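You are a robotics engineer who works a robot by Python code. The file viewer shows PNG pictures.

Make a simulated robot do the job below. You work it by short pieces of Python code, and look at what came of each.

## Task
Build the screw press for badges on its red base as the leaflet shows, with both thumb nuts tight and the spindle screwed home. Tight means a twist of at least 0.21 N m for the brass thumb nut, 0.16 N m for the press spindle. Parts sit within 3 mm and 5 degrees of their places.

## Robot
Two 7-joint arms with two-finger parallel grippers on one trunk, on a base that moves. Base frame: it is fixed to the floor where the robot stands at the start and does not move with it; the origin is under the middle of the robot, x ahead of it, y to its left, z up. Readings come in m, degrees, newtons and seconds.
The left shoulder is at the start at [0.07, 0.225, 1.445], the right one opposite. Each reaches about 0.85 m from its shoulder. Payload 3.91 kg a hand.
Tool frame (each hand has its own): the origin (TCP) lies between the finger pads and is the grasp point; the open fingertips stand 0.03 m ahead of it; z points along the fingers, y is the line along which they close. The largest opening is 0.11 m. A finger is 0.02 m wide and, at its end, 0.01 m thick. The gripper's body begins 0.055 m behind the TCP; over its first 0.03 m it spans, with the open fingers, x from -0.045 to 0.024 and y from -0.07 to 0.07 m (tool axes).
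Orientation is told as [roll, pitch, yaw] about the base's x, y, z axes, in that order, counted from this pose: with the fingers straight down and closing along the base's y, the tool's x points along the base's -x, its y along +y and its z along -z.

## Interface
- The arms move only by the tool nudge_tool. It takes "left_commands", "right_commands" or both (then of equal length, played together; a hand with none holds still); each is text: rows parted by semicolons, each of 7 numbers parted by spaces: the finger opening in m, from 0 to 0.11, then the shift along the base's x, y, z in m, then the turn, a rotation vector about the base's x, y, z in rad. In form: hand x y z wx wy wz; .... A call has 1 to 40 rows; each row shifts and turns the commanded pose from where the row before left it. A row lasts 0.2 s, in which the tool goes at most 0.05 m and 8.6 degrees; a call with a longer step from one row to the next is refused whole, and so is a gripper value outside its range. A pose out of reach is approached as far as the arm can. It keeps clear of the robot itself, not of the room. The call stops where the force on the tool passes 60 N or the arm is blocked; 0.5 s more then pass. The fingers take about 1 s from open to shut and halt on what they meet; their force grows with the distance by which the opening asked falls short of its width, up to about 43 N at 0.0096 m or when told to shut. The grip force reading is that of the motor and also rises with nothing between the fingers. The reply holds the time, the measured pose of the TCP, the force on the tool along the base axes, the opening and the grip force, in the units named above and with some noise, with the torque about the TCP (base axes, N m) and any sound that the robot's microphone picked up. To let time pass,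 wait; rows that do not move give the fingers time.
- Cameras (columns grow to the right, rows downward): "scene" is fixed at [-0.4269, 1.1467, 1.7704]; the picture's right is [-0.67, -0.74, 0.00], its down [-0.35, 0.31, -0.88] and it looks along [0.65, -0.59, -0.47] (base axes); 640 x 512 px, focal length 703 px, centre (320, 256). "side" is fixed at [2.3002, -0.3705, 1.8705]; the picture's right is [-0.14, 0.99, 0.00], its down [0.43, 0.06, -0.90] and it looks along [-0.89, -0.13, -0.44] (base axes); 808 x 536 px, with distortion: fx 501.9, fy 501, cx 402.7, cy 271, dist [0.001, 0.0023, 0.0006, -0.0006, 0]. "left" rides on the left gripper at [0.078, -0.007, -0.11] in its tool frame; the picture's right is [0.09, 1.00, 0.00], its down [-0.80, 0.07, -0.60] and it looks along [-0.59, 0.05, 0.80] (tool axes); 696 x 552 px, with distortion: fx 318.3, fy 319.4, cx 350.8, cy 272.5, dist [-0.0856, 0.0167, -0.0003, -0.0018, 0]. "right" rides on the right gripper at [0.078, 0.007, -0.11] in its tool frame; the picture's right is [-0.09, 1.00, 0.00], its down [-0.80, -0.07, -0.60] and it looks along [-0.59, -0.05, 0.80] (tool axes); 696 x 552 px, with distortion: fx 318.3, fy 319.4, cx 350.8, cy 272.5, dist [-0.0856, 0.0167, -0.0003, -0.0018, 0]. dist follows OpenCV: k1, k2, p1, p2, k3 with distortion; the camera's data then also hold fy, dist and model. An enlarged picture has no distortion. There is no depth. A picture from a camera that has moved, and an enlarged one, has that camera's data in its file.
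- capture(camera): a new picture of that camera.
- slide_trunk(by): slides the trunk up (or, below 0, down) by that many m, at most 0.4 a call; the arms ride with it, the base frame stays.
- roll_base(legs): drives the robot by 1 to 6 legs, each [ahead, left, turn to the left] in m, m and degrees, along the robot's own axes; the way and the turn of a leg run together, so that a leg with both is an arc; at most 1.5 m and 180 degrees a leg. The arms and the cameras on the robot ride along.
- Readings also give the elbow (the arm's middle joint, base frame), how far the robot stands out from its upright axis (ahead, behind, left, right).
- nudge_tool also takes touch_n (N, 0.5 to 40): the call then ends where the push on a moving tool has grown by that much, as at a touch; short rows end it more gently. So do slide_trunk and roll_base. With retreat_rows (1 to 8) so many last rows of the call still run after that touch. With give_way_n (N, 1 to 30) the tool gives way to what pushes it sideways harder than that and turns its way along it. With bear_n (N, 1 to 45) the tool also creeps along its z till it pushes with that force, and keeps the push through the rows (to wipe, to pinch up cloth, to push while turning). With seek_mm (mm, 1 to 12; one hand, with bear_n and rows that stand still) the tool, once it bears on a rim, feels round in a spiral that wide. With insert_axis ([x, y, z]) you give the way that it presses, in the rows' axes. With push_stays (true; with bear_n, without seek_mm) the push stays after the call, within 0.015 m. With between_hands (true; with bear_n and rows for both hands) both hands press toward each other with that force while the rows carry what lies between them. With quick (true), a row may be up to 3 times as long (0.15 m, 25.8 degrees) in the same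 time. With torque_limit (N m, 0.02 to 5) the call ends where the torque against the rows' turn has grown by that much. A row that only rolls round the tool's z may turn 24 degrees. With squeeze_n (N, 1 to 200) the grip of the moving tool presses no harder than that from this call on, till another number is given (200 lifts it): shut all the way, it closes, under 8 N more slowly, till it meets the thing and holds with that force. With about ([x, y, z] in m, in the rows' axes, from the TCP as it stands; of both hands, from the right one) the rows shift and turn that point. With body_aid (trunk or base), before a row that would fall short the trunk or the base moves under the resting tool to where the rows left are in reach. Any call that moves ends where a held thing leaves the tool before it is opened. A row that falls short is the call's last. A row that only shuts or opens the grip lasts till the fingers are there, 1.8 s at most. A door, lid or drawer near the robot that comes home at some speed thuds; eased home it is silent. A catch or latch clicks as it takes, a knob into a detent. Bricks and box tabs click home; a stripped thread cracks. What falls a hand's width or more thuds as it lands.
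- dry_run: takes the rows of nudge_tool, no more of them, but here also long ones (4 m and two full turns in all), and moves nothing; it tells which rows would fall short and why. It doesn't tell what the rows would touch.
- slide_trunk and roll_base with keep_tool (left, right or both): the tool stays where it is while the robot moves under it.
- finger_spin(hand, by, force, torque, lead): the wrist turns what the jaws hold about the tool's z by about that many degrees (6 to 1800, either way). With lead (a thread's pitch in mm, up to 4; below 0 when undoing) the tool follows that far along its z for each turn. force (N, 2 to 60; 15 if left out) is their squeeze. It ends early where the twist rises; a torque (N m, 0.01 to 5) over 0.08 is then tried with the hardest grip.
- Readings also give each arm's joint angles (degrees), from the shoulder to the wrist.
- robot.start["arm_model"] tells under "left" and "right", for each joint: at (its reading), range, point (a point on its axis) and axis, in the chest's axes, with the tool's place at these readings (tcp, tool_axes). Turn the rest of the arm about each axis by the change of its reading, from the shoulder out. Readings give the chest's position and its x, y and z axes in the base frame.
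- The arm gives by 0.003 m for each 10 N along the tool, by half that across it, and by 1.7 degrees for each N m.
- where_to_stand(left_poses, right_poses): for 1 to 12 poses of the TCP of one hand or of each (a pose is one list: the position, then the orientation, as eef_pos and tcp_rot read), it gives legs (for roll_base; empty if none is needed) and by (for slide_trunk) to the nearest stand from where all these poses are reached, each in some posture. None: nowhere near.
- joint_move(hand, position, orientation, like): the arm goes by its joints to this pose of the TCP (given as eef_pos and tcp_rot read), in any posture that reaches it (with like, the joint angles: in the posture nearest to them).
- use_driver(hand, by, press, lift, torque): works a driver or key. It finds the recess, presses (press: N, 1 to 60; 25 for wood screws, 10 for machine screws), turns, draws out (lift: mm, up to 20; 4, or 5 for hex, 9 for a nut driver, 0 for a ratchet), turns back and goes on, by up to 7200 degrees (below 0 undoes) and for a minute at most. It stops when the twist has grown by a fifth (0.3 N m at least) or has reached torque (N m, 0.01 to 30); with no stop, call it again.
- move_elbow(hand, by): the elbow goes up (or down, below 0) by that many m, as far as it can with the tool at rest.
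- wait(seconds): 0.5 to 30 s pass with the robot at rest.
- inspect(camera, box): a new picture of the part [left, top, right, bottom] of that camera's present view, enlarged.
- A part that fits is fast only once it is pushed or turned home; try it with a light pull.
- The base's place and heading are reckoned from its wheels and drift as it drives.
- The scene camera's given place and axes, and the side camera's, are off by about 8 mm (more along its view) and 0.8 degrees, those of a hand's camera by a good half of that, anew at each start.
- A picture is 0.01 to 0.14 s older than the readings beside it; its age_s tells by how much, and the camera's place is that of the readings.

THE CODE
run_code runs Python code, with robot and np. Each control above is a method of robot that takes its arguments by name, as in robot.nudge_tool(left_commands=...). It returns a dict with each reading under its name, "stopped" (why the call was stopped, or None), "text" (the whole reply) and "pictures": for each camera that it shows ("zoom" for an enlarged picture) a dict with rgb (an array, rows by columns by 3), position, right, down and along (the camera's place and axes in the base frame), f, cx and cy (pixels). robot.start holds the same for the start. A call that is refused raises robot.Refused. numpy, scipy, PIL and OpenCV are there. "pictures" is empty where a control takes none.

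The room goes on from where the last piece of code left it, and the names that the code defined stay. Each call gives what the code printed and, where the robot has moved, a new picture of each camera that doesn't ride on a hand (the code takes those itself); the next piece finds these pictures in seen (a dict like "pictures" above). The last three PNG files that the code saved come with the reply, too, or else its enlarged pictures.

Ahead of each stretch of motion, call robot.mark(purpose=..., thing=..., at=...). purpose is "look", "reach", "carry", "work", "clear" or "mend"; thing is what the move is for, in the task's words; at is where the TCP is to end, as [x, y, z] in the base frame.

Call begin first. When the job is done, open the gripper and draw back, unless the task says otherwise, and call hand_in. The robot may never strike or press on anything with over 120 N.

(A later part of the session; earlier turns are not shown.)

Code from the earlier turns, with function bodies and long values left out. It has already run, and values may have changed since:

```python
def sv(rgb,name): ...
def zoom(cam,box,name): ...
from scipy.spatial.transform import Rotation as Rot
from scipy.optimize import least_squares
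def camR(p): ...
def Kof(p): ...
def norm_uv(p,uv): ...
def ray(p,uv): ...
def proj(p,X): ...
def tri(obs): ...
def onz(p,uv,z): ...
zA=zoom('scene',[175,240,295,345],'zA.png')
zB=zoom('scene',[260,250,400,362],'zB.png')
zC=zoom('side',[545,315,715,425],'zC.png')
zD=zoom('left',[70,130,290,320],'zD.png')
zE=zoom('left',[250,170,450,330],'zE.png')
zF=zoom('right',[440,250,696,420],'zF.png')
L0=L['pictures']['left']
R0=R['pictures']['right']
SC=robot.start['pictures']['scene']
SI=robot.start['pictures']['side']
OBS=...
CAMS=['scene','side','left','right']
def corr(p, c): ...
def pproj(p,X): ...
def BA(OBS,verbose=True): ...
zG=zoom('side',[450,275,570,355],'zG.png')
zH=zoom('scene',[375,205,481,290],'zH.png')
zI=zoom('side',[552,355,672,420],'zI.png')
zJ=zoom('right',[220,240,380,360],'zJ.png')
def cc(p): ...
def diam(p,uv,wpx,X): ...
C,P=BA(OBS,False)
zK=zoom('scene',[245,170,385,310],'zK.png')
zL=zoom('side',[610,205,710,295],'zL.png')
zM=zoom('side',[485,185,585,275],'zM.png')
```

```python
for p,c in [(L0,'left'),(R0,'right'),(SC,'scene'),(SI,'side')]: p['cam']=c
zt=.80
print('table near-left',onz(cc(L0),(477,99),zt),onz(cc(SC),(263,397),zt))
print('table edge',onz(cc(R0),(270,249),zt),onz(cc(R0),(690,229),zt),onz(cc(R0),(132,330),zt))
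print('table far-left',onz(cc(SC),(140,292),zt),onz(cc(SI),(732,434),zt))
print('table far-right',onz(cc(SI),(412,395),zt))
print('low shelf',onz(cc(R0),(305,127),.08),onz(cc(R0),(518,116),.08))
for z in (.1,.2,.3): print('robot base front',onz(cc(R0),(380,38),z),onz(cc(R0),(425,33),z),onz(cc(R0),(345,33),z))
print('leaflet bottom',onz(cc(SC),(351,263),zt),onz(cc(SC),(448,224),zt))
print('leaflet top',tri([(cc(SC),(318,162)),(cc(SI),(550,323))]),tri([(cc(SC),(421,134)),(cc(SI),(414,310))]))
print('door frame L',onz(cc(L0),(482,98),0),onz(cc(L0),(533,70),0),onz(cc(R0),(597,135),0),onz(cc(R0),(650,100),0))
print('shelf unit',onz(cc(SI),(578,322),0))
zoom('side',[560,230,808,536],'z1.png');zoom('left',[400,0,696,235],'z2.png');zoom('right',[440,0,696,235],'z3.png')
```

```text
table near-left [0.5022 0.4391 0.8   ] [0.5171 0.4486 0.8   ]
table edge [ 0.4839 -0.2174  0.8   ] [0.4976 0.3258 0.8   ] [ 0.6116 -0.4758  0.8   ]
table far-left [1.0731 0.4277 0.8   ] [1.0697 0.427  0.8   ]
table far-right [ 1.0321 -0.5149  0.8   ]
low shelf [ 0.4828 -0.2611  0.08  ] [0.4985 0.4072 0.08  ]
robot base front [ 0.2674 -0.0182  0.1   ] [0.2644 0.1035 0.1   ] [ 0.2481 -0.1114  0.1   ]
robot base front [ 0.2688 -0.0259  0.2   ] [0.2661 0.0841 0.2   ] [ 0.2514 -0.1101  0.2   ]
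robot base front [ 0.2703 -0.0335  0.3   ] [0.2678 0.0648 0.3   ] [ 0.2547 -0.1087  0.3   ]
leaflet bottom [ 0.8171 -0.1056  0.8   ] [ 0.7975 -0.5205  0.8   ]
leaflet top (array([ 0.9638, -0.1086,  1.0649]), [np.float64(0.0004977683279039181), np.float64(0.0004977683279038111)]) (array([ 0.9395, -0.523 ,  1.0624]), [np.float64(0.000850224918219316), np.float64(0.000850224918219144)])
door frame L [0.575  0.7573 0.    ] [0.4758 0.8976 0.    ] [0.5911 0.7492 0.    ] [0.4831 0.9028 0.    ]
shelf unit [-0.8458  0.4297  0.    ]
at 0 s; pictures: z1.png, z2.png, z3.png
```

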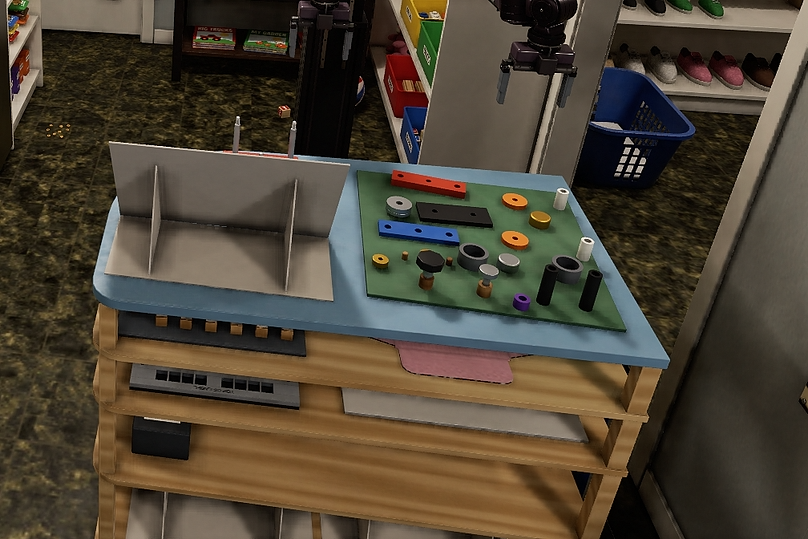

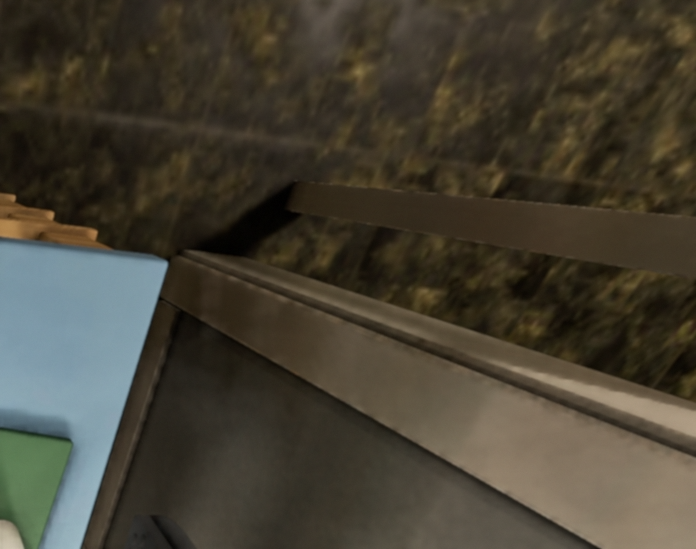

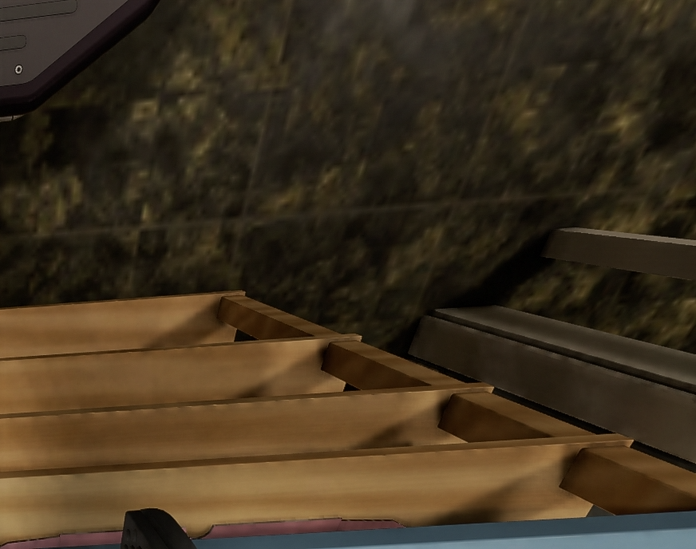

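```python
AM=robot.start['arm_model']
def rv(a,t):
    a=np.array(a)/np.linalg.norm(a);K=np.array([[0,-a[2],a[1]],[a[2],0,-a[0]],[-a[1],a[0],0]]);return np.eye(3)+np.sin(t)*K+(1-np.cos(t))*K@K
def fk(q,h='left'):
    m=AM[h];Rm=np.eye(3);t=np.zeros(3);pts=[];axs=[]
    for i in range(7):
        p=np.array(m['point'][i]);pts.append(Rm@p+t);axs.append(Rm@np.array(m['axis'][i]))
        Ri=rv(m['axis'][i],np.radians(q[i]-m['at'][i]));t=t+Rm@(p-Ri@p);Rm=Rm@Ri
    return Rm@np.array(m['tcp'])+t,Rm@np.array(m['tool_axes']).T,np.array(pts),np.array(axs)
R00=np.diag([-1.,1,-1])
def Rz(d): return rv([0,0,1],np.radians(d))
def toolR(yaw,tilt=0): return Rz(yaw)@rv([0,1,0],-np.radians(tilt))@R00   # tilt>0: fingers point away from the camera side
def ik(X,Rt,stand,h='left',q0=None):
    x,y,hd,zc=stand;Rc=Rz(hd);Xc=Rc.T@(np.array(X)-[x,y,zc]);Rtc=Rc.T@Rt
    rg=np.array(AM[h]['range']);best=None
    for s in ([q0] if q0 is not None else [AM[h]['at'],[50,40,0,40,0,-90,0]]):
        s=np.clip(np.array(s,float),rg[:,0]+1,rg[:,1]-1)
        def res(q):
            p,Rm,_,_=fk(q,h)
            return np.r_[(p-Xc)*1000,Rot.from_matrix(Rm@Rtc.T).as_rotvec()*200,(q-s)*.002]
        r=least_squares(res,s,bounds=(rg[:,0],rg[:,1]),max_nfev=40)
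        e=np.linalg.norm(r.fun[:6])
        if best is None or e<best[0]-.05: best=(e,r.x)
    return best
poses={'purple':([.977,.2175,.838],0),'bt1':([.965,.33,.90],0),'ram':([.951,.161,.88],0),'ramUp':([.951,.161,.95],0),'spin':([.945,.062,.885],0),'ring1':([.877,.323,.845],0),'wh2':([.816,.376,.86],0),'wh1':([.645,.387,.86],0),'red':([.604,.13,.838],-103),'blk':([.71,.175,.838],-92),'blu':([.784,.078,.838],-95),'slide':([.595,-.225,.845],-2),'slideUp':([.595,-.225,.95],-2),'rear':([.649,-.228,.85],-62),'top':([.649,-.228,1.07],-62),'colR':([.647,-.286,1.07],-62),'bar':([.649,-.228,1.0],-92)}
for stand in [(.175,.07,-45,1.25),(.175,.07,-55,1.28)]:
    print(stand,'shoulder',Rz(stand[2])@[.0655,.224,0]+[stand[0],stand[1],stand[3]])
    for n,(X,yw) in poses.items():
        e,q=ik(X,toolR(yw),stand);print(n,round(e,1),np.round(q))
w=robot.where_to_stand(left_poses=[list(poses[n][0])+[0,0,poses[n][1]] for n in ['purple','bt1','spin','wh1','red','slide','rear','top','colR']]);print(w['text'])
```

```text
(0.175, 0.07, -45, 1.25) shoulder [0.3797 0.1821 1.25  ]
purple 0.0 [ 42.  33.  34.  33.  25. -84. -26.]
bt1 0.0 [ 35.  42.  41.  42.  26. -95. -37.]
ram 0.0 [ 36.  28.  26.  52.  38. -98. -29.]
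ramUp 0.0 [  37.   33.   19.   58.   41. -109.  -29.]
spin 0.0 [ 42.  22.  16.  49.  40. -97. -22.]
ring1 0.0 [  15.   27.   47.   67.   39. -100.  -47.]
wh2 0.0 [   3.   24.   55.   81.   41. -107.  -53.]
wh1 0.0 [ -17.    1.   64.  113.   45. -113.  -61.]
red 0.0 [ -30.    1.   14.  129.   39. -103. -108.]
blk 0.0 [ -10.   -0.   36.  113.   19. -106. -101.]
blu 0.0 [   6.    7.   26.   96.   13. -105.  -89.]
slide 0.0 [  25.    2.  -37.   79.   61. -109.   17.]
slideUp 14.9 [  20.   -6.  -16.   97.   -0. -115.   60.]
rear 0.0 [  25.   -2.  -22.   77.   36. -104.  -32.]
top 64.9 [  31.   -6.  -10.   99.   -0. -115.   -5.]
colR 45.7 [  43.  -11.  -11.   81.    0. -115.   -2.]
bar 31.7 [  28.   -6.  -10.   94.   -0. -115.  -35.]
(0.175, 0.07, -55, 1.28) shoulder [0.3961 0.1448 1.28  ]
purple 0.0 [ 30.  39.  51.  35.  21. -82. -26.]
bt1 0.0 [ 23.  47.  59.  39.  28. -91. -42.]
ram 0.0 [ 25.  31.  44.  56.  32. -95. -28.]
ramUp 0.0 [  24.   37.   35.   61.   44. -108.  -35.]
spin 0.0 [ 31.  27.  31.  54.  41. -96. -26.]
ring1 0.0 [  9.  28.  66.  65.  37. -95. -51.]
wh2 0.0 [  -1.   23.   73.   76.   41. -101.  -60.]
wh1 0.0 [ -19.    1.   75.  104.   63. -111.  -80.]
red 0.0 [ -31.  -12.   28.  127.   47.  -97. -124.]
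blk 0.0 [ -14.   -2.   45.  110.   41. -102. -122.]
blu 0.0 [   1.    4.   41.   97.   13. -101.  -94.]
slide 0.0 [  16.    7.  -27.   85.   63. -106.   15.]
slideUp 7.2 [  12.   -2.   -7.  104.    0. -115.   60.]
rear 0.0 [  17.    4.  -12.   83.   39. -102.  -34.]
top 61.7 [  21.   -0.   -1.  109.   -0. -115.   -6.]
colR 48.4 [  32.   -3.   -4.   94.   -0. -115.   -2.]
bar 27.3 [  19.   -0.   -1.  102.   -0. -115.  -36.]
legs: [[0.15, 0.075, 0.0], [0.0, 0.0, -60.0]]
by: -0.3
at 0 s; pictures: scene, side
```

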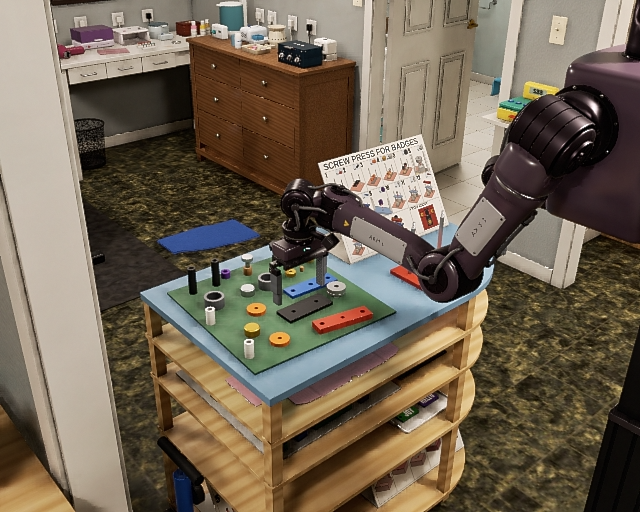

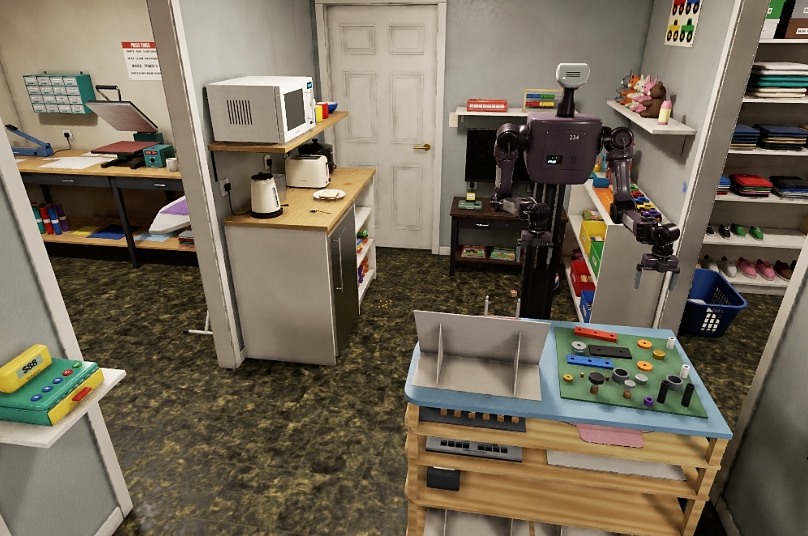

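```python
import time
RG=np.array(AM['left']['range'])
def jac(q):
    p,Rm,pts,axs=fk(q);return p,Rm,np.vstack([np.cross(axs,p-pts).T,axs.T]),pts
def ik2(X,Rt,stand,q0,it=60,null=1.0):
    x,y,hd,zc=stand;Rc=Rz(hd);Xc=Rc.T@(np.array(X)-[x,y,zc]);Rtc=Rc.T@Rt;q=np.array(q0,float)
    for k in range(it):
        p,Rm,J,pts=jac(q);e=np.r_[Xc-p,Rot.from_matrix(Rtc@Rm.T).as_rotvec()]
        W=np.diag([1,1,1,.3,.3,.3]);Jw=W@J;Jp=Jw.T@np.linalg.inv(Jw@Jw.T+1e-5*np.eye(6))
        g=np.exp(-(q-RG[:,0])/8)-np.exp(-(RG[:,1]-q)/8)
        dq=np.degrees(Jp@W@e)+(null*(k<it-6))*20*(np.eye(7)-np.linalg.pinv(Jw)@Jw)@g
        m=np.abs(dq).max()
        if m>12:dq*=12/m
        q=np.clip(q+dq,RG[:,0],RG[:,1])
    p,Rm,J,pts=jac(q);e=np.linalg.norm(Xc-p)*1000+np.degrees(Rot.from_matrix(Rtc@Rm.T).magnitude())
    return e,q,np.minimum(q-RG[:,0],RG[:,1]-q).min(),Rc@pts[3]+[x,y,zc]
t=time.time()
for stand in [(.175,.06,-55,1.30),(.175,.06,-55,1.36)]:
    print(stand)
    for n,(X,yw) in poses.items():
        o=[]
        for s in [AM['left']['at'],[60,50,-40,80,60,-90,0],[20,70,60,80,0,-90,0]]:
            e,q,m,el=ik2(X,toolR(yw),stand,s,40);o.append((round(e,1),round(m),np.round(q).astype(int).tolist()))
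        print(n,*o)
print(time.time()-t)
```

```text
(0.175, 0.06, -55, 1.3)
purple (np.float64(0.0), 24, [33, 42, 52, 26, 22, -76, -30]) (np.float64(0.0), 24, [33, 42, 52, 26, 24, -76, -31]) (np.float64(0.0), 29, [26, 42, 53, 31, -2, -79, -6])
bt1 (np.float64(0.0), 30, [25, 49, 61, 32, 30, -85, -46]) (np.float64(0.0), 28, [27, 50, 60, 30, 34, -84, -50]) (np.float64(0.0), 27, [17, 48, 67, 38, -6, -88, -14])
ram (np.float64(0.0), 24, [27, 31, 44, 50, 41, -91, -39]) (np.float64(0.0), 26, [29, 32, 44, 47, 47, -89, -44]) (np.float64(0.0), 22, [21, 30, 52, 56, 0, -93, -2])
ramUp (np.float64(0.0), 11, [23, 35, 40, 61, 38, -104, -32]) (np.float64(0.0), 11, [24, 36, 37, 58, 47, -104, -40]) (np.float64(0.0), 12, [22, 31, 51, 65, 0, -103, -3])
spin (np.float64(0.0), 23, [32, 26, 33, 50, 44, -92, -30]) (np.float64(0.0), 24, [34, 27, 33, 48, 49, -91, -35]) (np.float64(0.0), 21, [26, 26, 41, 58, 4, -94, 5])
ring1 (np.float64(0.0), 25, [11, 29, 68, 59, 41, -90, -57]) (np.float64(0.0), 27, [14, 31, 67, 55, 53, -88, -68]) (np.float64(0.0), 23, [6, 27, 76, 64, -7, -92, -16])
wh2 (np.float64(0.0), 18, [1, 24, 75, 72, 42, -97, -64]) (np.float64(0.0), 18, [1, 26, 73, 69, 54, -97, -73]) (np.float64(0.0), 18, [2, 21, 87, 76, -10, -97, -22])
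wh1 (np.float64(0.0), 11, [-10, -2, 85, 103, 44, -104, -73]) (np.float64(284.7), 0, [-30, 67, -19, 82, 84, -115, -89]) (np.float64(0.0), 14, [4, -3, 105, 105, -14, -101, -36])
red (np.float64(0.0), 12, [-28, -11, 28, 122, 61, -95, -138]) (np.float64(0.0), 12, [-28, -11, 27, 122, 62, -95, -139]) (np.float64(71.9), 0, [-2, -23, 77, 123, -63, -95, -64])
blk (np.float64(0.0), 16, [-10, -7, 53, 108, 27, -98, -117]) (np.float64(0.0), 16, [-11, -4, 48, 107, 41, -99, -126]) (np.float64(0.0), 12, [4, -11, 78, 107, -46, -99, -70])
blu (np.float64(0.0), 17, [0, 3, 42, 95, 16, -98, -98]) (np.float64(0.0), 17, [0, 4, 41, 94, 20, -98, -101]) (np.float64(0.0), 17, [6, 1, 57, 92, -39, -98, -59])
slide (np.float64(0.0), 15, [11, 4, -20, 88, 49, -100, 23]) (np.float64(0.0), 15, [11, 4, -20, 87, 51, -100, 22]) (np.float64(0.0), 17, [6, 0, -9, 92, 10, -98, 52])
slideUp (np.float64(0.0), 0, [11, 4, -12, 103, 15, -115, 51]) (np.float64(0.0), 0, [12, 5, -13, 103, 17, -115, 49]) (np.float64(0.0), 0, [11, 2, -9, 104, 8, -115, 54])
rear (np.float64(0.0), 17, [14, 3, -10, 83, 36, -98, -34]) (np.float64(0.0), 16, [16, 3, -13, 80, 49, -99, -44]) (np.float64(0.0), 17, [12, -1, 3, 85, -11, -98, 1])
top (np.float64(71.3), 0, [28, 3, -3, 104, 6, -115, -10]) (np.float64(72.1), 0, [28, 5, -5, 104, 9, -115, -12]) (np.float64(70.9), 0, [28, 1, -1, 104, 2, -115, -8])
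colR (np.float64(49.8), 0, [35, -1, -6, 92, 5, -115, -6]) (np.float64(50.1), 0, [35, 0, -7, 91, 7, -115, -7]) (np.float64(49.6), 0, [35, -1, -5, 92, 3, -115, -5])
bar (np.float64(23.8), 0, [20, 2, -3, 100, 6, -115, -40]) (np.float64(24.2), 0, [20, 3, -4, 100, 8, -115, -42]) (np.float64(23.5), 0, [20, 0, 0, 100, 0, -115, -37])
(0.175, 0.06, -55, 1.36)
purple (np.float64(28.7), 14, [27, 45, 53, 16, -1, -68, -8]) (np.float64(27.4), 12, [28, 46, 52, 14, -1, -67, -7]) (np.float64(27.4), 12, [28, 46, 52, 14, -1, -67, -7])
bt1 (np.float64(0.0), 13, [23, 54, 62, 15, 1, -73, -20]) (np.float64(0.0), 13, [24, 54, 62, 15, 1, -73, -20]) (np.float64(0.0), 13, [23, 54, 62, 15, 0, -73, -19])
ram (np.float64(0.0), 36, [31, 31, 51, 38, 34, -78, -36]) (np.float64(0.0), 35, [32, 31, 51, 37, 36, -77, -38]) (np.float64(0.0), 33, [23, 32, 51, 44, -1, -82, -2])
ramUp (np.float64(0.0), 22, [27, 32, 43, 51, 42, -93, -39]) (np.float64(0.0), 23, [29, 32, 42, 49, 48, -92, -45]) (np.float64(0.0), 21, [21, 30, 52, 58, 0, -94, -3])
spin (np.float64(0.0), 36, [35, 25, 41, 39, 37, -79, -28]) (np.float64(0.0), 36, [36, 25, 41, 38, 39, -78, -29]) (np.float64(0.0), 31, [27, 26, 41, 46, 2, -84, 5])
ring1 (np.float64(0.0), 37, [15, 30, 74, 47, 34, -78, -55]) (np.float64(0.0), 40, [18, 31, 75, 44, 42, -75, -64]) (np.float64(0.0), 34, [6, 28, 75, 52, -6, -81, -16])
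wh2 (np.float64(0.0), 30, [7, 24, 81, 62, 39, -85, -66]) (np.float64(0.0), 31, [11, 26, 81, 57, 53, -81, -80]) (np.float64(0.0), 28, [1, 21, 86, 66, -9, -87, -22])
wh1 (np.float64(0.0), 22, [-2, -1, 90, 92, 50, -92, -85]) (np.float64(0.0), 1, [-3, 6, 85, 85, 83, -93, -114]) (np.float64(0.0), 19, [1, -4, 104, 96, -14, -92, -34])
red (np.float64(27.6), 0, [-20, -23, 46, 115, 19, -82, -117]) (np.float64(17.6), 0, [-15, -23, 44, 112, 50, -81, -147]) (np.float64(0.0), 8, [-22, -15, 56, 110, -68, -79, -37])
blk (np.float64(0.0), 13, [-6, -10, 59, 99, 16, -88, -112]) (np.float64(0.0), 14, [-5, -9, 56, 98, 31, -88, -124]) (np.float64(0.0), 16, [-5, -7, 70, 96, -48, -87, -59])
blu (np.float64(0.0), 25, [2, 2, 45, 85, 11, -88, -95]) (np.float64(0.0), 25, [2, 2, 45, 85, 11, -88, -96]) (np.float64(0.0), 28, [2, 5, 52, 82, -39, -87, -53])
slide (np.float64(0.0), 18, [10, -5, -11, 77, 50, -87, 15]) (np.float64(0.0), 18, [10, -5, -11, 76, 52, -86, 13]) (np.float64(0.0), 22, [6, -1, -7, 82, 5, -88, 55])
slideUp (np.float64(0.0), 8, [11, 7, -19, 96, 36, -107, 36]) (np.float64(0.0), 8, [11, 7, -20, 95, 38, -107, 35]) (np.float64(0.0), 10, [8, 2, -10, 97, 12, -105, 51])
rear (np.float64(0.0), 20, [14, -3, -4, 73, 34, -87, -36]) (np.float64(0.0), 19, [16, -4, -4, 71, 46, -86, -48]) (np.float64(0.0), 24, [13, 1, 2, 75, -17, -88, 7])
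top (np.float64(30.5), 0, [21, 2, -3, 101, 6, -115, -10]) (np.float64(30.9), 0, [21, 3, -4, 101, 8, -115, -11]) (np.float64(30.2), 0, [21, 1, -1, 101, 2, -115, -8])
colR (np.float64(14.3), 0, [29, 0, -7, 89, 8, -115, -8]) (np.float64(14.7), 0, [29, 1, -8, 89, 11, -115, -10]) (np.float64(13.7), 0, [29, -1, -5, 89, 3, -115, -5])
bar (np.float64(0.0), 3, [16, 3, -5, 96, 13, -112, -45]) (np.float64(0.0), 3, [16, 5, -7, 95, 18, -112, -48]) (np.float64(0.0), 4, [15, -1, 2, 96, -5, -111, -34])
3.8564085960388184
at 0 s; pictures: none, as the robot has not moved
```

```python
poses['or1']=([.644,.299,.837],-30);poses['or1up']=([.62,.22,.92],-30);poses['top']=([.649,-.228,1.05],-62)
for stand in [(.185,.155,-50,1.33)]:
    print(stand,Rz(stand[2])@[.0655,.224,0]+[stand[0],stand[1],stand[3]])
    for n,(X,yw) in poses.items():
        o=[]
        for s in [AM['left']['at'],[20,70,60,80,0,-90,0]]:
            e,q,m,el=ik2(X,toolR(yw),stand,s,40);o.append((float(round(e,1)),round(m),np.round(q).astype(int).tolist(),np.round(el,2).tolist()))
        print(n,*o)
zN=zoom('right',[290,0,480,80],'z1.png');zN['cam']='right'
# keep start views of the near parts for the calibration
z0a=zoom('left',[80,135,200,230],'z0a.png');z0b=zoom('left',[290,195,430,305],'z0b.png');z0c=zoom('left',[85,225,285,310],'z0c.png')
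sv(zN['rgb'],'z1.png')
```

```text
(0.185, 0.155, -50, 1.33) [0.3987 0.2488 1.33  ]
purple (0.0, 21, [41, 32, 37, 23, 13, -72, -10], [0.64, 0.22, 1.15]) (0.0, 23, [38, 33, 35, 25, 0, -74, 3], [0.64, 0.24, 1.15])
bt1 (0.0, 29, [32, 34, 46, 41, 36, -86, -41], [0.63, 0.26, 1.13]) (0.0, 26, [24, 34, 51, 48, -3, -89, -5], [0.61, 0.28, 1.12])
ram (0.0, 32, [38, 22, 32, 42, 40, -83, -27], [0.61, 0.19, 1.13]) (0.0, 28, [31, 24, 34, 49, 3, -87, 7], [0.6, 0.22, 1.11])
ramUp (0.0, 17, [35, 25, 24, 54, 44, -98, -27], [0.61, 0.21, 1.12]) (0.0, 16, [30, 24, 33, 61, 4, -99, 6], [0.6, 0.22, 1.11])
spin (0.0, 31, [46, 18, 24, 33, 37, -80, -15], [0.61, 0.15, 1.15]) (0.0, 30, [39, 20, 24, 42, 5, -85, 14], [0.61, 0.17, 1.13])
ring1 (0.0, 27, [16, 19, 51, 64, 42, -88, -46], [0.54, 0.25, 1.07]) (0.0, 25, [11, 18, 58, 69, -3, -90, -7], [0.52, 0.27, 1.06])
wh2 (0.0, 20, [4, 14, 57, 80, 44, -95, -52], [0.49, 0.28, 1.04]) (0.0, 20, [4, 10, 68, 84, -5, -95, -13], [0.47, 0.27, 1.04])
wh1 (0.0, 13, [-14, -10, 59, 110, 58, -98, -67], [0.33, 0.27, 1.04]) (0.0, 4, [-2, -19, 82, 114, -9, -95, -23], [0.34, 0.2, 1.04])
red (0.0, 17, [-26, -6, 11, 116, 27, -89, -92], [0.31, 0.32, 1.05]) (0.0, 10, [-21, -13, 31, 114, -49, -90, -38], [0.3, 0.28, 1.05])
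blk (0.0, 18, [-10, -5, 30, 103, 22, -93, -95], [0.37, 0.27, 1.03]) (0.0, 15, [-5, -8, 47, 101, -43, -93, -47], [0.37, 0.24, 1.03])
blu (0.0, 23, [7, 4, 23, 84, 14, -92, -82], [0.46, 0.22, 1.04]) (0.0, 23, [9, 5, 32, 81, -36, -92, -42], [0.47, 0.22, 1.04])
slide (0.0, 11, [27, -12, -17, 56, 33, -85, 36], [0.44, 0.09, 1.08]) (0.0, 15, [26, -8, -16, 60, 3, -87, 63], [0.46, 0.11, 1.07])
slideUp (0.0, 10, [31, -5, -29, 71, 44, -105, 32], [0.48, 0.09, 1.09]) (0.0, 11, [27, -7, -20, 75, 15, -104, 54], [0.47, 0.1, 1.08])
rear (0.0, 13, [33, -10, -10, 50, 21, -84, -19], [0.47, 0.08, 1.1]) (0.0, 18, [33, -5, -10, 51, -14, -85, 13], [0.49, 0.09, 1.09])
top (0.0, 0, [39, -5, -15, 76, 13, -115, -9], [0.5, 0.07, 1.11]) (0.0, 0, [38, -7, -12, 76, 5, -115, -4], [0.5, 0.07, 1.11])
colR (0.0, 4, [51, -10, -18, 57, 24, -111, -16], [0.51, 0.03, 1.16]) (0.0, 5, [50, -11, -12, 59, 7, -110, -2], [0.5, 0.03, 1.16])
bar (0.0, 7, [36, -5, -17, 72, 19, -108, -44], [0.5, 0.08, 1.1]) (0.0, 7, [35, -8, -8, 73, -5, -108, -26], [0.48, 0.08, 1.1])
or1 (0.0, 10, [-15, -13, 43, 110, 61, -91, -85], [0.32, 0.26, 1.04]) (0.0, 1, [-9, -22, 68, 114, -29, -90, -20], [0.3, 0.21, 1.05])
or1up (0.0, 11, [-32, 0, 20, 130, 48, -104, -44], [0.31, 0.36, 1.07]) (0.0, 13, [-30, -8, 26, 131, 30, -102, -36], [0.29, 0.33, 1.06])
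at 0 s; pictures: z0b.png, z0c.png, z1.png
```

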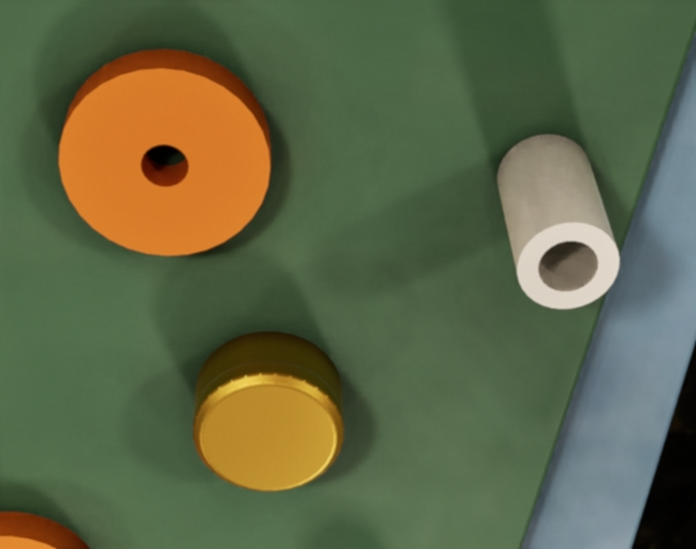

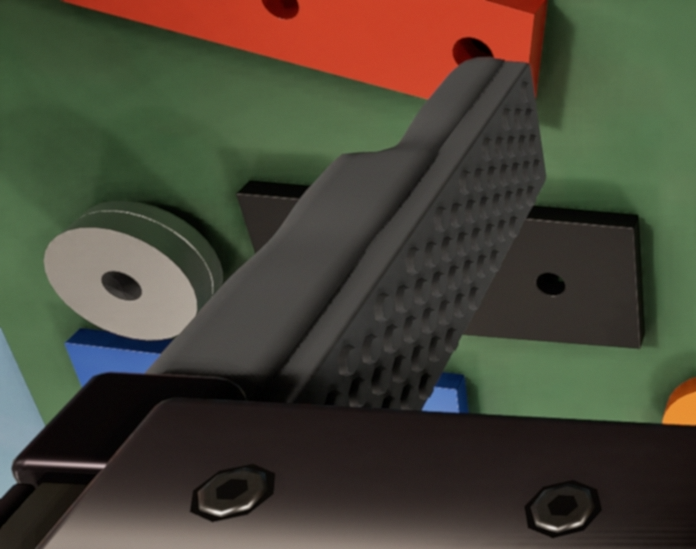

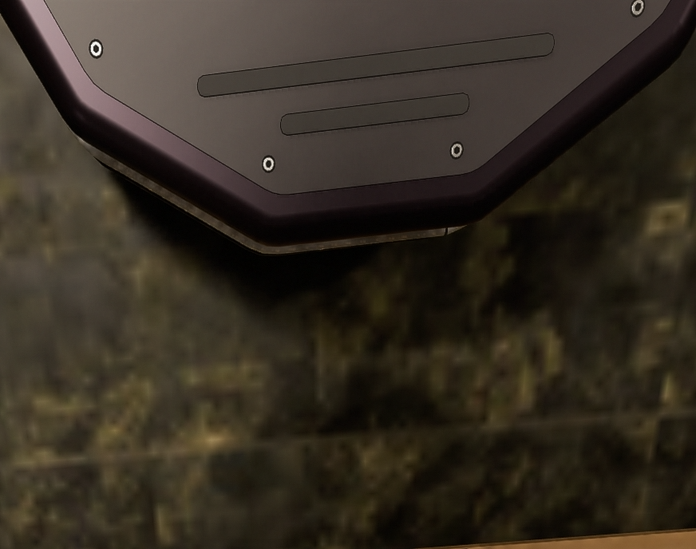

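```python
th=np.radians(-50);V=np.array([[np.sin(th),-(1-np.cos(th))],[1-np.cos(th),np.sin(th)]])/th
a,l=np.linalg.solve(V,[.187,.148]);print(a,l)
robot.mark(purpose='reach',thing='black slide plate',at=[.779,-.058,1.024])
r=robot.roll_base(legs=[[float(a),float(l),-50.]]);print(r['text'])
L1=robot.capture(camera='left')['pictures']['left'];sv(L1['rgb'],'l1.png')
R1=robot.capture(camera='right')['pictures']['right'];sv(R1['rgb'],'r1.png')
```

```text
0.11040202100641414 0.22008035693111053
time_s: 2.8
left_eef_pos: [0.7843, -0.0425, 1.0247]
left_tcp_rot: [0.1, 0.1, -48.4]
left_ft_force: [0.5, 0.4, -0.3]
left_ft_torque: [0.0, -0.02, -0.01]
left_width: 0.1101
left_finger_force: 0.0
left_joint angles: [21.0, 7.5, -0.2, 78.4, 37.3, -101.8, -39.1]
left_elbow: [0.5166, 0.1783, 1.1742]
right_eef_pos: [0.3522, -0.1872, 1.0255]
right_tcp_rot: [0.0, 0.1, -48.4]
right_ft_force: [0.6, -0.2, 0.2]
right_ft_torque: [0.03, -0.03, 0.0]
right_width: 0.1098
right_finger_force: 0.1
right_joint angles: [-11.5, 1.8, -19.6, 115.7, -8.9, -104.4, 28.2]
right_elbow: [0.0375, -0.0233, 1.1464]
trunk travel left (down, up): [-0.94, 0.0]
robot x, y, heading: [0.1907, 0.145, -48.6]
stands out: [0.592, 0.265, 0.389, 0.291]
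chest position: [0.1906, 0.1461, 1.4447]
chest axes: [[0.6634, -0.7483, -0.0025], [0.7483, 0.6634, 0.0001], [0.0016, -0.0019, 1.0]]
at 3 s; pictures: scene, side, l1.png, r1.png
```

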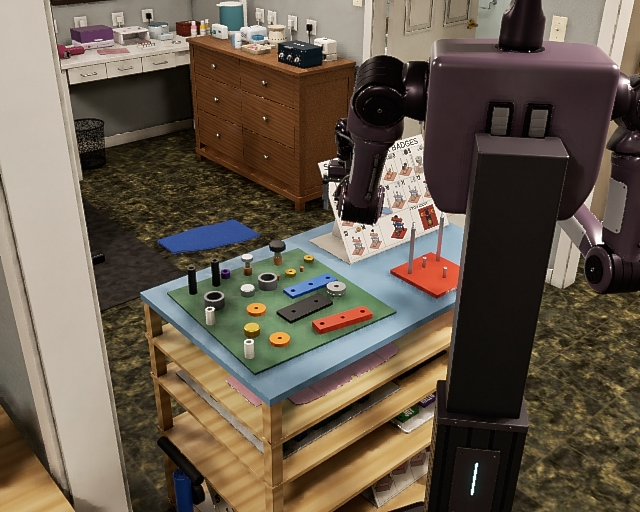

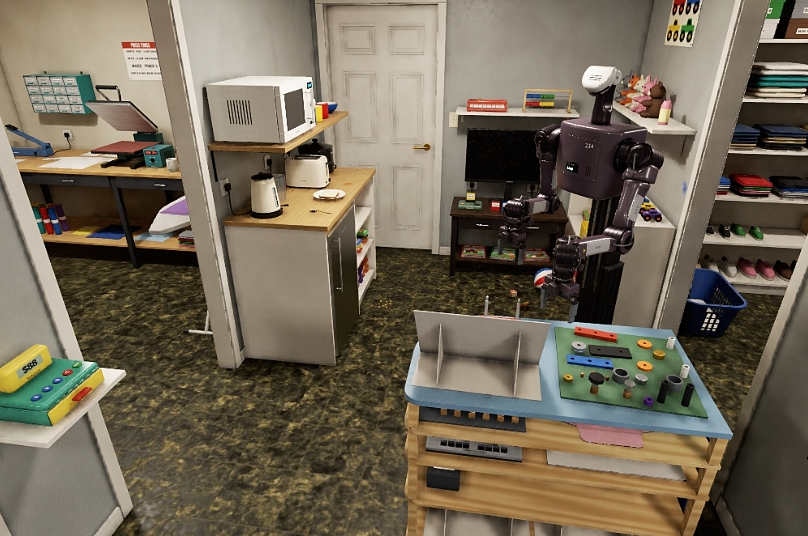

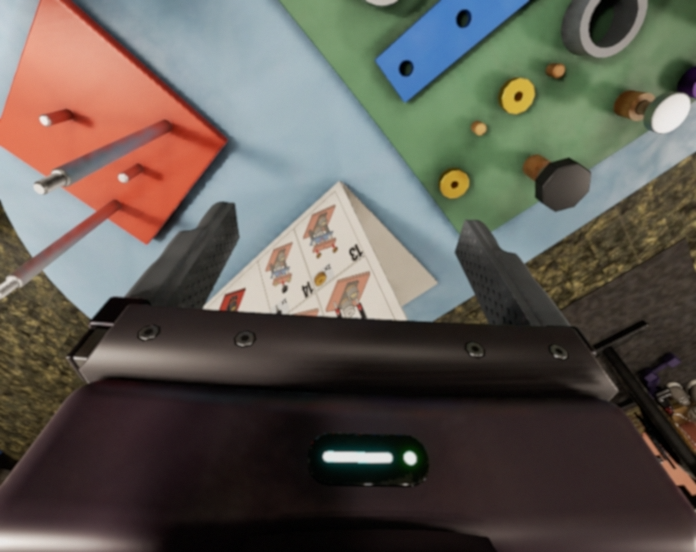

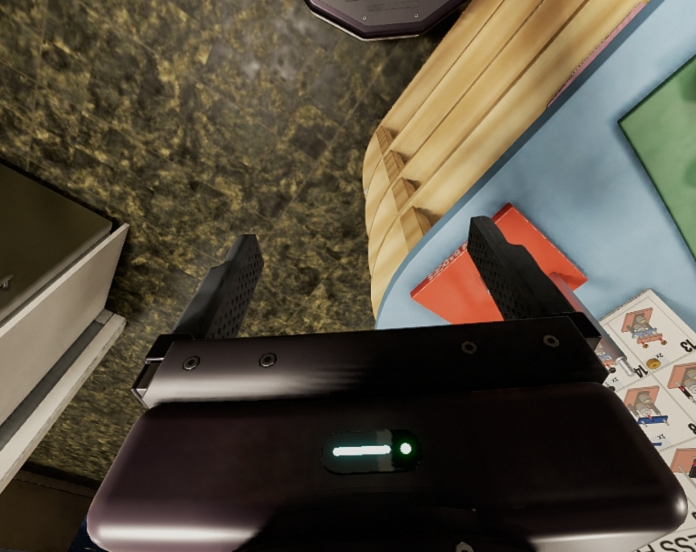

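```python
zoom('scene',[340,200,446,272],'z1.png')
p=zoom('left',[210,180,410,325],'z2.png');sv(p['rgb'][::-1,::-1],'z2.png')
p=zoom('right',[596,285,696,470],'z3.png');sv(p['rgb'][::-1,::-1],'z3.png')
```

```text
at 3 s; pictures: z1.png, z2.png, z3.png
```

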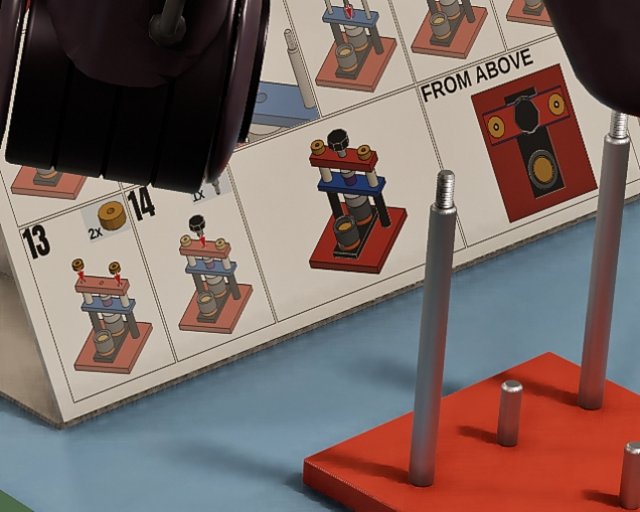

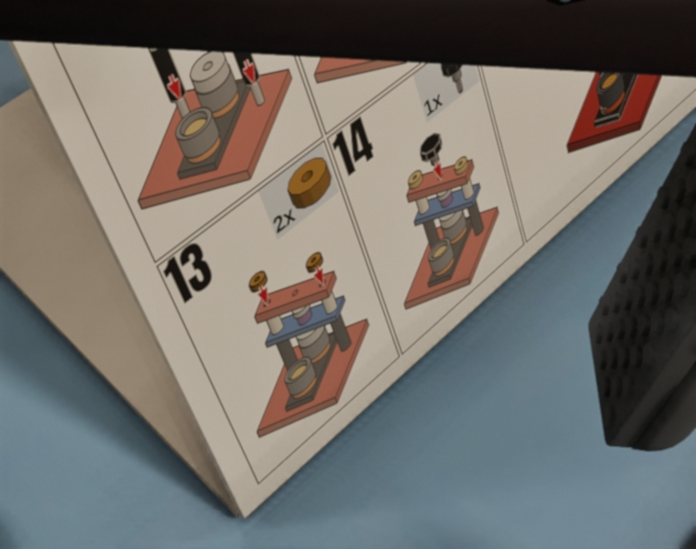

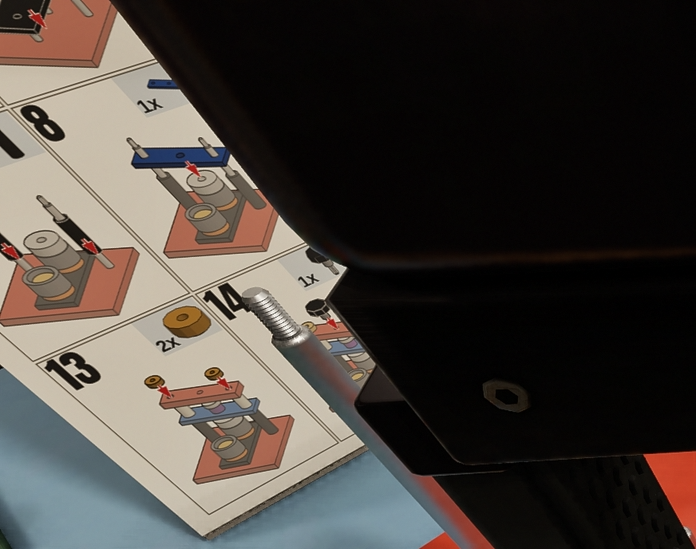

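```python
s1=zoom('scene',[375,208,481,298],'s1.png');s1['cam']='scene'
a1=zoom('left',[20,95,180,215],'a1.png');a1['cam']='left'
a2=zoom('left',[0,0,300,310],'a2.png');a2['cam']='left'
```

```text
at 3 s; pictures: s1.png, a1.png, a2.png
```

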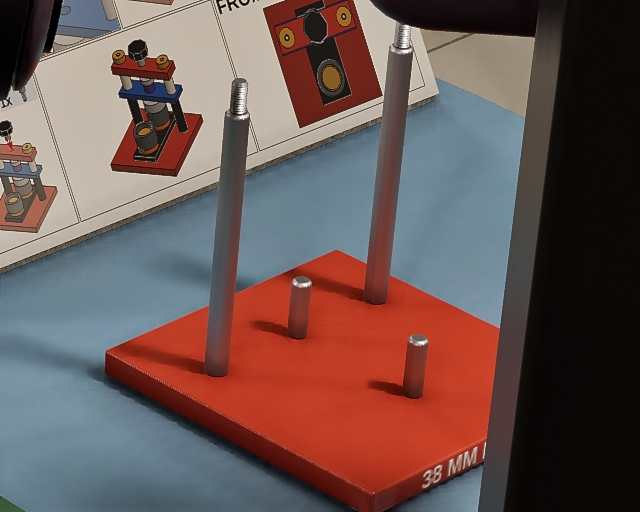

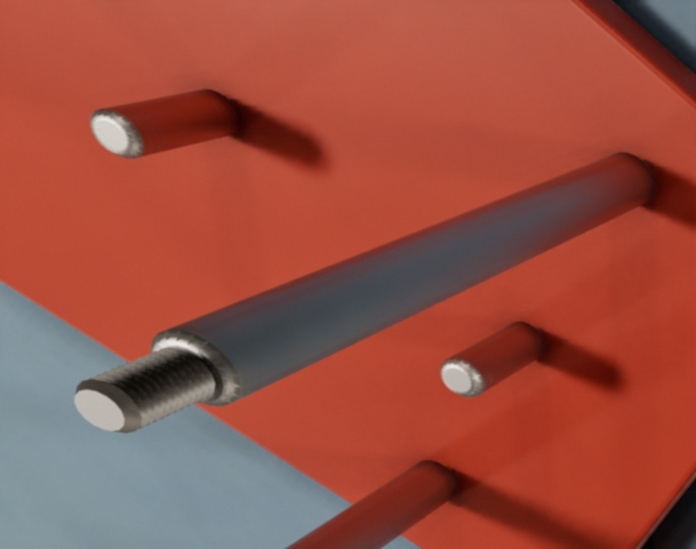

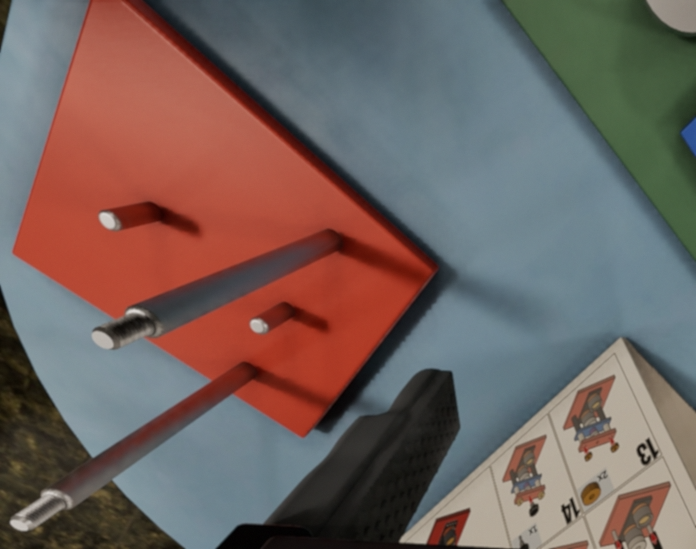

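```python
a3=zoom('left',[365,0,580,170],'a3.png');a3['cam']='left'
a4=zoom('left',[430,0,696,215],'a4.png');a4['cam']='left'
s2=zoom('scene',[225,228,331,313],'s2.png');s2['cam']='scene'
```

```text
at 3 s; pictures: a3.png, a4.png, s2.png
```

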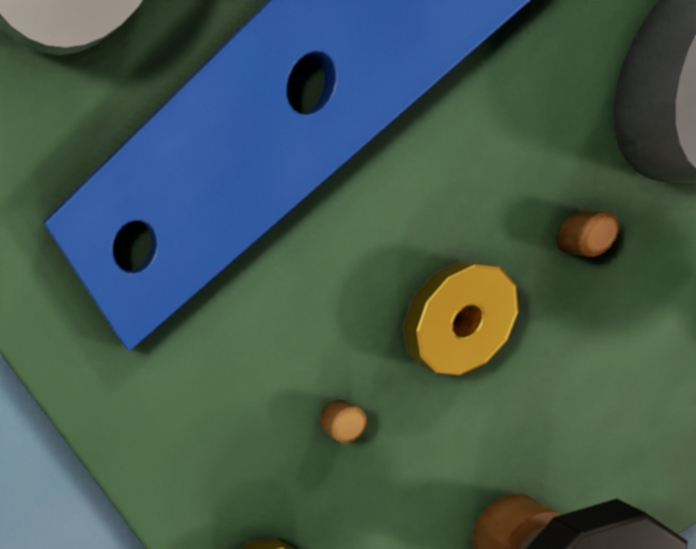

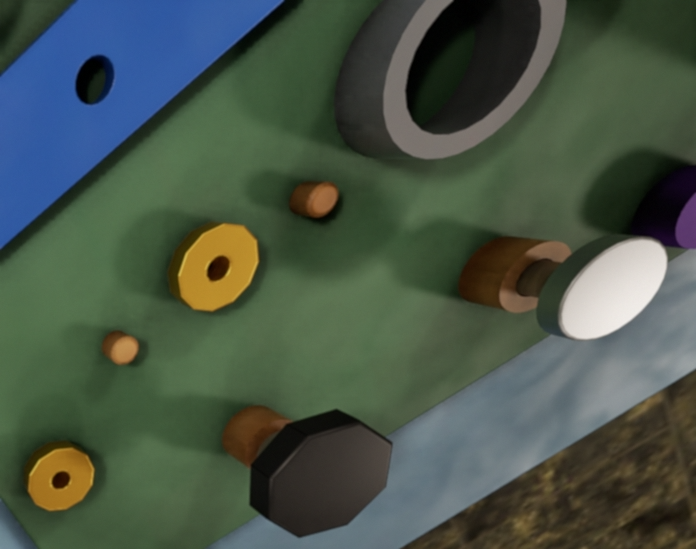

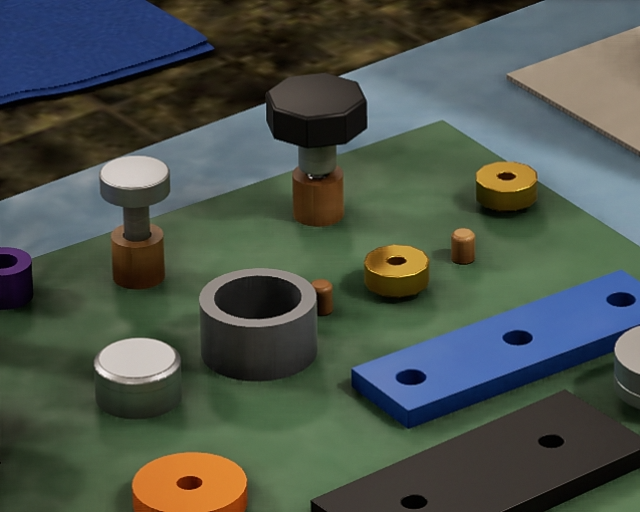

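```python
from scipy.ndimage import map_coordinates,gaussian_filter1d,gaussian_filter
for p in (z0a,z0b,z0c): p['cam']='left'
for p in (zD,zE,zF,zJ,z0a,z0b,z0c,L0,R0): p['st0']=True
OBS['colL']+= [(s1,(240,81)),(a1,(100,410))]
OBS['colR']+= [(a2,(20,524))]
OBS['pinF']+= [(s1,(418,338)),(a1,(111,134))]
OBS['pinR']=[(s1,(302,280)),(a1,(458,378))]
OBS['baseNL']+=[(s1,(372,495))]
OBS['baseFL']=[(s1,(106,353)),(a2,(437,270))]
OBS['baseFR']=[(s1,(336,250)),(a2,(305,436))]
OBS['bluR']+=[(a3,(135,246)),(s2,(621,300))]
OBS['bluM']+=[(a3,(311,82)),(s2,(517,338))]
OBS['nut1']=[(a3,(467,321)),(s2,(397,261))]
OBS['nut2']=[(a4,(61,480)),(s2,(507,176)),(zI,(108,196))]
OBS['ram']+=[(a4,(612,288)),(s2,(135,171))]
OBS['spin']=[(a4,(331,477)),(s2,(316,95)),(zI,(300,195))]
def st0corr(p,d):
    q=dict(p);Rm=Rz(np.degrees(d[2]));q['position']=Rm@(np.array(p['position'])-[.7,0,0])+[.7+d[0],d[1],0]
    for k in('right','down','along'):q[k]=Rm@p[k]
    return q
D0=np.zeros(3);DP={}
def cc(p):
    q=corr(p,C[p['cam']])
    if p.get('st0'): q=st0corr(q,D0)
    return q
def BA(OBS,verbose=True,extra=None):
    global C,P,D0
    names=list(OBS);X0=[P[n] if n in P else tri([(cc(p),uv) for p,uv in OBS[n]])[0] for n in names]
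    pics={id(p):p for n in names for p,uv in OBS[n]}
    idx={k:[(i,uv) for i,n in enumerate(names) for p,uv in OBS[n] if id(p)==k] for k in pics}
    I={k:np.array([i for i,uv in v]) for k,v in idx.items()};U={k:np.array([uv for i,uv in v],float) for k,v in idx.items()}
    def res(v):
        Cn={c:v[6*i:6*i+6] for i,c in enumerate(CAMS)};d=v[24:27];Pn=v[27:].reshape(-1,3);r=[d/[.006,.006,.008]]
        for c in CAMS:
            s=1.3 if c in('scene','side') else .55
            r+=[Cn[c][:3]/(.006*s),Cn[c][3:]/(.009*s)]
        for k,p in pics.items():
            q=corr(p,Cn[p['cam']])
            if p.get('st0'): q=st0corr(q,d)
            r.append(((pproj(q,Pn[I[k]])-U[k])/p.get('sig',1.)).ravel())
        if extra: r.append(extra(dict(zip(names,Pn)),Cn))
        return np.concatenate(r)
    s=least_squares(res,np.r_[np.concatenate([C[c] for c in CAMS]),D0,np.ravel(X0)],loss='soft_l1',f_scale=1.5,x_scale=.001)
    C={c:s.x[6*i:6*i+6] for i,c in enumerate(CAMS)};D0=s.x[24:27];P.update(dict(zip(names,s.x[27:].reshape(-1,3))))
    cov=np.linalg.inv(s.jac.T@s.jac);sd=np.sqrt(np.diag(cov))
    for i,c in enumerate(CAMS): print(c,np.round(C[c][:3]*1000,2),np.round(np.degrees(C[c][3:]),3),'sd',np.round(sd[6*i:6*i+3]*1000,2),np.round(np.degrees(sd[6*i+3:6*i+6]),2))
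    print('drift',D0*[1000,1000,57.3])
    if verbose:
        for i,n in enumerate(names): print(n,P[n],np.round(sd[27+3*i:30+3*i]*1000,1),[np.round(pproj(cc(p),P[n])[0]-uv,1).tolist() for p,uv in OBS[n]])
BA(OBS)
```

```text
scene [ 8.96 -5.1  -0.47] [-0.518 -0.515 -1.062] sd [7.31 5.72 5.43] [0.16 0.22 0.21]
side [47.89  2.23 -0.95] [-0.295 -1.052 -0.162] sd [9.69 6.3  6.2 ] [0.19 0.24 0.15]
left [-0.53  5.37  7.85] [-0.248 -0.114  1.089] sd [2.46 3.2  3.41] [0.18 0.18 0.24]
right [-1.18 -1.39 -2.01] [ 0.174 -0.208  0.332] sd [2.66 2.9  3.15] [0.25 0.23 0.25]
drift [8.7728 8.6325 1.4834]
redR [0.5961 0.082  0.823 ] [3.  3.  3.7] [[-0.1, 0.5], [-0.1, -0.3], [-0.1, 0.2]]
redM [0.6084 0.1381 0.8231] [3.1 2.9 3.7] [[-0.4, 0.6], [-0.1, -0.4], [-0.3, 0.2]]
redL [0.6206 0.1941 0.823 ] [3.3 2.9 3.7] [[0.1, -0.0], [0.2, 0.1]]
blkR [0.7128 0.133  0.8173] [3.2 3.  3.7] [[-0.1, 0.0], [-0.1, -0.1]]
blkL [0.7141 0.207  0.8171] [3.3 3.  3.7] [[-0.1, 0.0], [-0.9, -0.3], [0.4, 0.1]]
updie [0.7172 0.0598 0.8319] [3.  3.1 3.6] [[1.0, 0.1], [0.1, -0.0], [0.4, 0.4]]
bluR [0.7827 0.0304 0.817 ] [3.  3.1 3.7] [[-0.6, 0.6], [-0.8, -0.2], [-0.2, -0.1], [-0.2, -0.5]]
bluM [0.7869 0.0877 0.8171] [3.1 3.1 3.6] [[0.1, 0.6], [-0.6, 0.2], [0.6, -0.0], [0.6, -0.3]]
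bluL [0.7916 0.145  0.8173] [3.3 3.1 3.7] [[-0.2, 0.1], [-0.2, -0.1]]
or1 [0.6462 0.3045 0.8171] [3.5 2.9 3.6] [[-0.2, 0.0], [-0.3, -0.4], [-0.0, -0.2], [0.2, -0.6], [-0.4, 0.5]]
or2 [0.785  0.2691 0.8174] [3.6 3.1 3.7] [[0.1, -0.0], [0.1, 0.0]]
gold [0.7141 0.3338 0.8271] [3.6 3.  3.6] [[-0.1, 0.7], [-0.7, 0.7], [-0.5, 0.0], [1.0, 0.7]]
silver [0.8661 0.236  0.8278] [3.6 3.2 3.7] [[0.3, -0.1], [0.3, 0.2]]
wh1 [0.6458 0.3926 0.8478] [3.8 3.  3.6] [[0.7, -0.3], [0.8, 0.7], [0.1, -0.0]]
wh2 [0.8156 0.3847 0.8476] [3.9 3.2 3.7] [[-0.2, -0.4], [0.4, -0.7], [-0.5, -0.8]]
ring1 [0.876  0.3333 0.8361] [3.9 3.3 3.7] [[-0.1, 0.0], [-0.1, -0.0]]
ring2 [0.8639 0.1721 0.8365] [3.5 3.2 3.7] [[0.6, -0.2], [0.7, 0.4]]
bt1 [0.9631 0.3422 0.8826] [4.  3.5 3.7] [[-1.2, 0.1], [-1.1, -0.4]]
bt2 [0.958  0.2726 0.8825] [3.8 3.4 3.6] [[0.3, -0.1], [0.3, 0.1]]
purple [0.9764 0.2303 0.8261] [3.8 3.5 3.7] [[0.4, -0.1], [0.3, 0.2]]
ram [0.9515 0.1737 0.8619] [3.5 3.4 3.6] [[1.0, -0.4], [0.0, 0.6], [0.6, 0.3], [0.2, 1.0]]
matNR [ 0.5595 -0.0026  0.8047] [2.9 3.  3.7] [[0.1, -0.0], [0.1, 0.1]]
colL [ 0.6584 -0.16    0.9708] [2.6 3.2 3.4] [[0.6, -0.8], [0.2, 0.1], [0.5, -0.5], [0.3, -0.3]]
colR [ 0.6562 -0.2748  0.9703] [2.7 3.4 3.5] [[0.5, -0.5], [0.5, 0.7], [-0.0, -0.0]]
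pinF [ 0.5831 -0.2162  0.8456] [2.7 3.2 3.7] [[-0.0, 0.4], [-0.1, -0.4], [0.6, 0.3], [0.2, -0.2]]
baseNL [ 0.5368 -0.1316  0.8141] [2.8 3.  3.7] [[-0.0, -0.7], [-0.5, -0.3], [-1.0, -0.7]]
pinR [ 0.6573 -0.2174  0.8457] [2.7 3.3 3.7] [[-0.1, 0.0], [-0.0, 0.0]]
baseFL [ 0.7082 -0.1345  0.8127] [2.9 3.3 3.8] [[-1.6, 0.5], [-2.7, 0.5]]
baseFR [ 0.7049 -0.3012  0.8136] [2.9 3.7 4. ] [[-0.7, 0.7], [-1.1, 1.0]]
nut1 [0.8679 0.0906 0.8218] [3.3 3.2 3.7] [[-0.3, -0.1], [-0.4, -0.2]]
nut2 [0.8964 0.0007 0.8227] [3.2 3.4 3.7] [[-0.1, -1.0], [-0.3, -0.9], [-0.5, 0.4]]
spin [0.9446 0.0758 0.8703] [3.3 3.4 3.6] [[-0.7, 1.4], [-0.2, 1.3], [1.8, -1.1]]
at 3 s; pictures: none, as the robot has not moved
```

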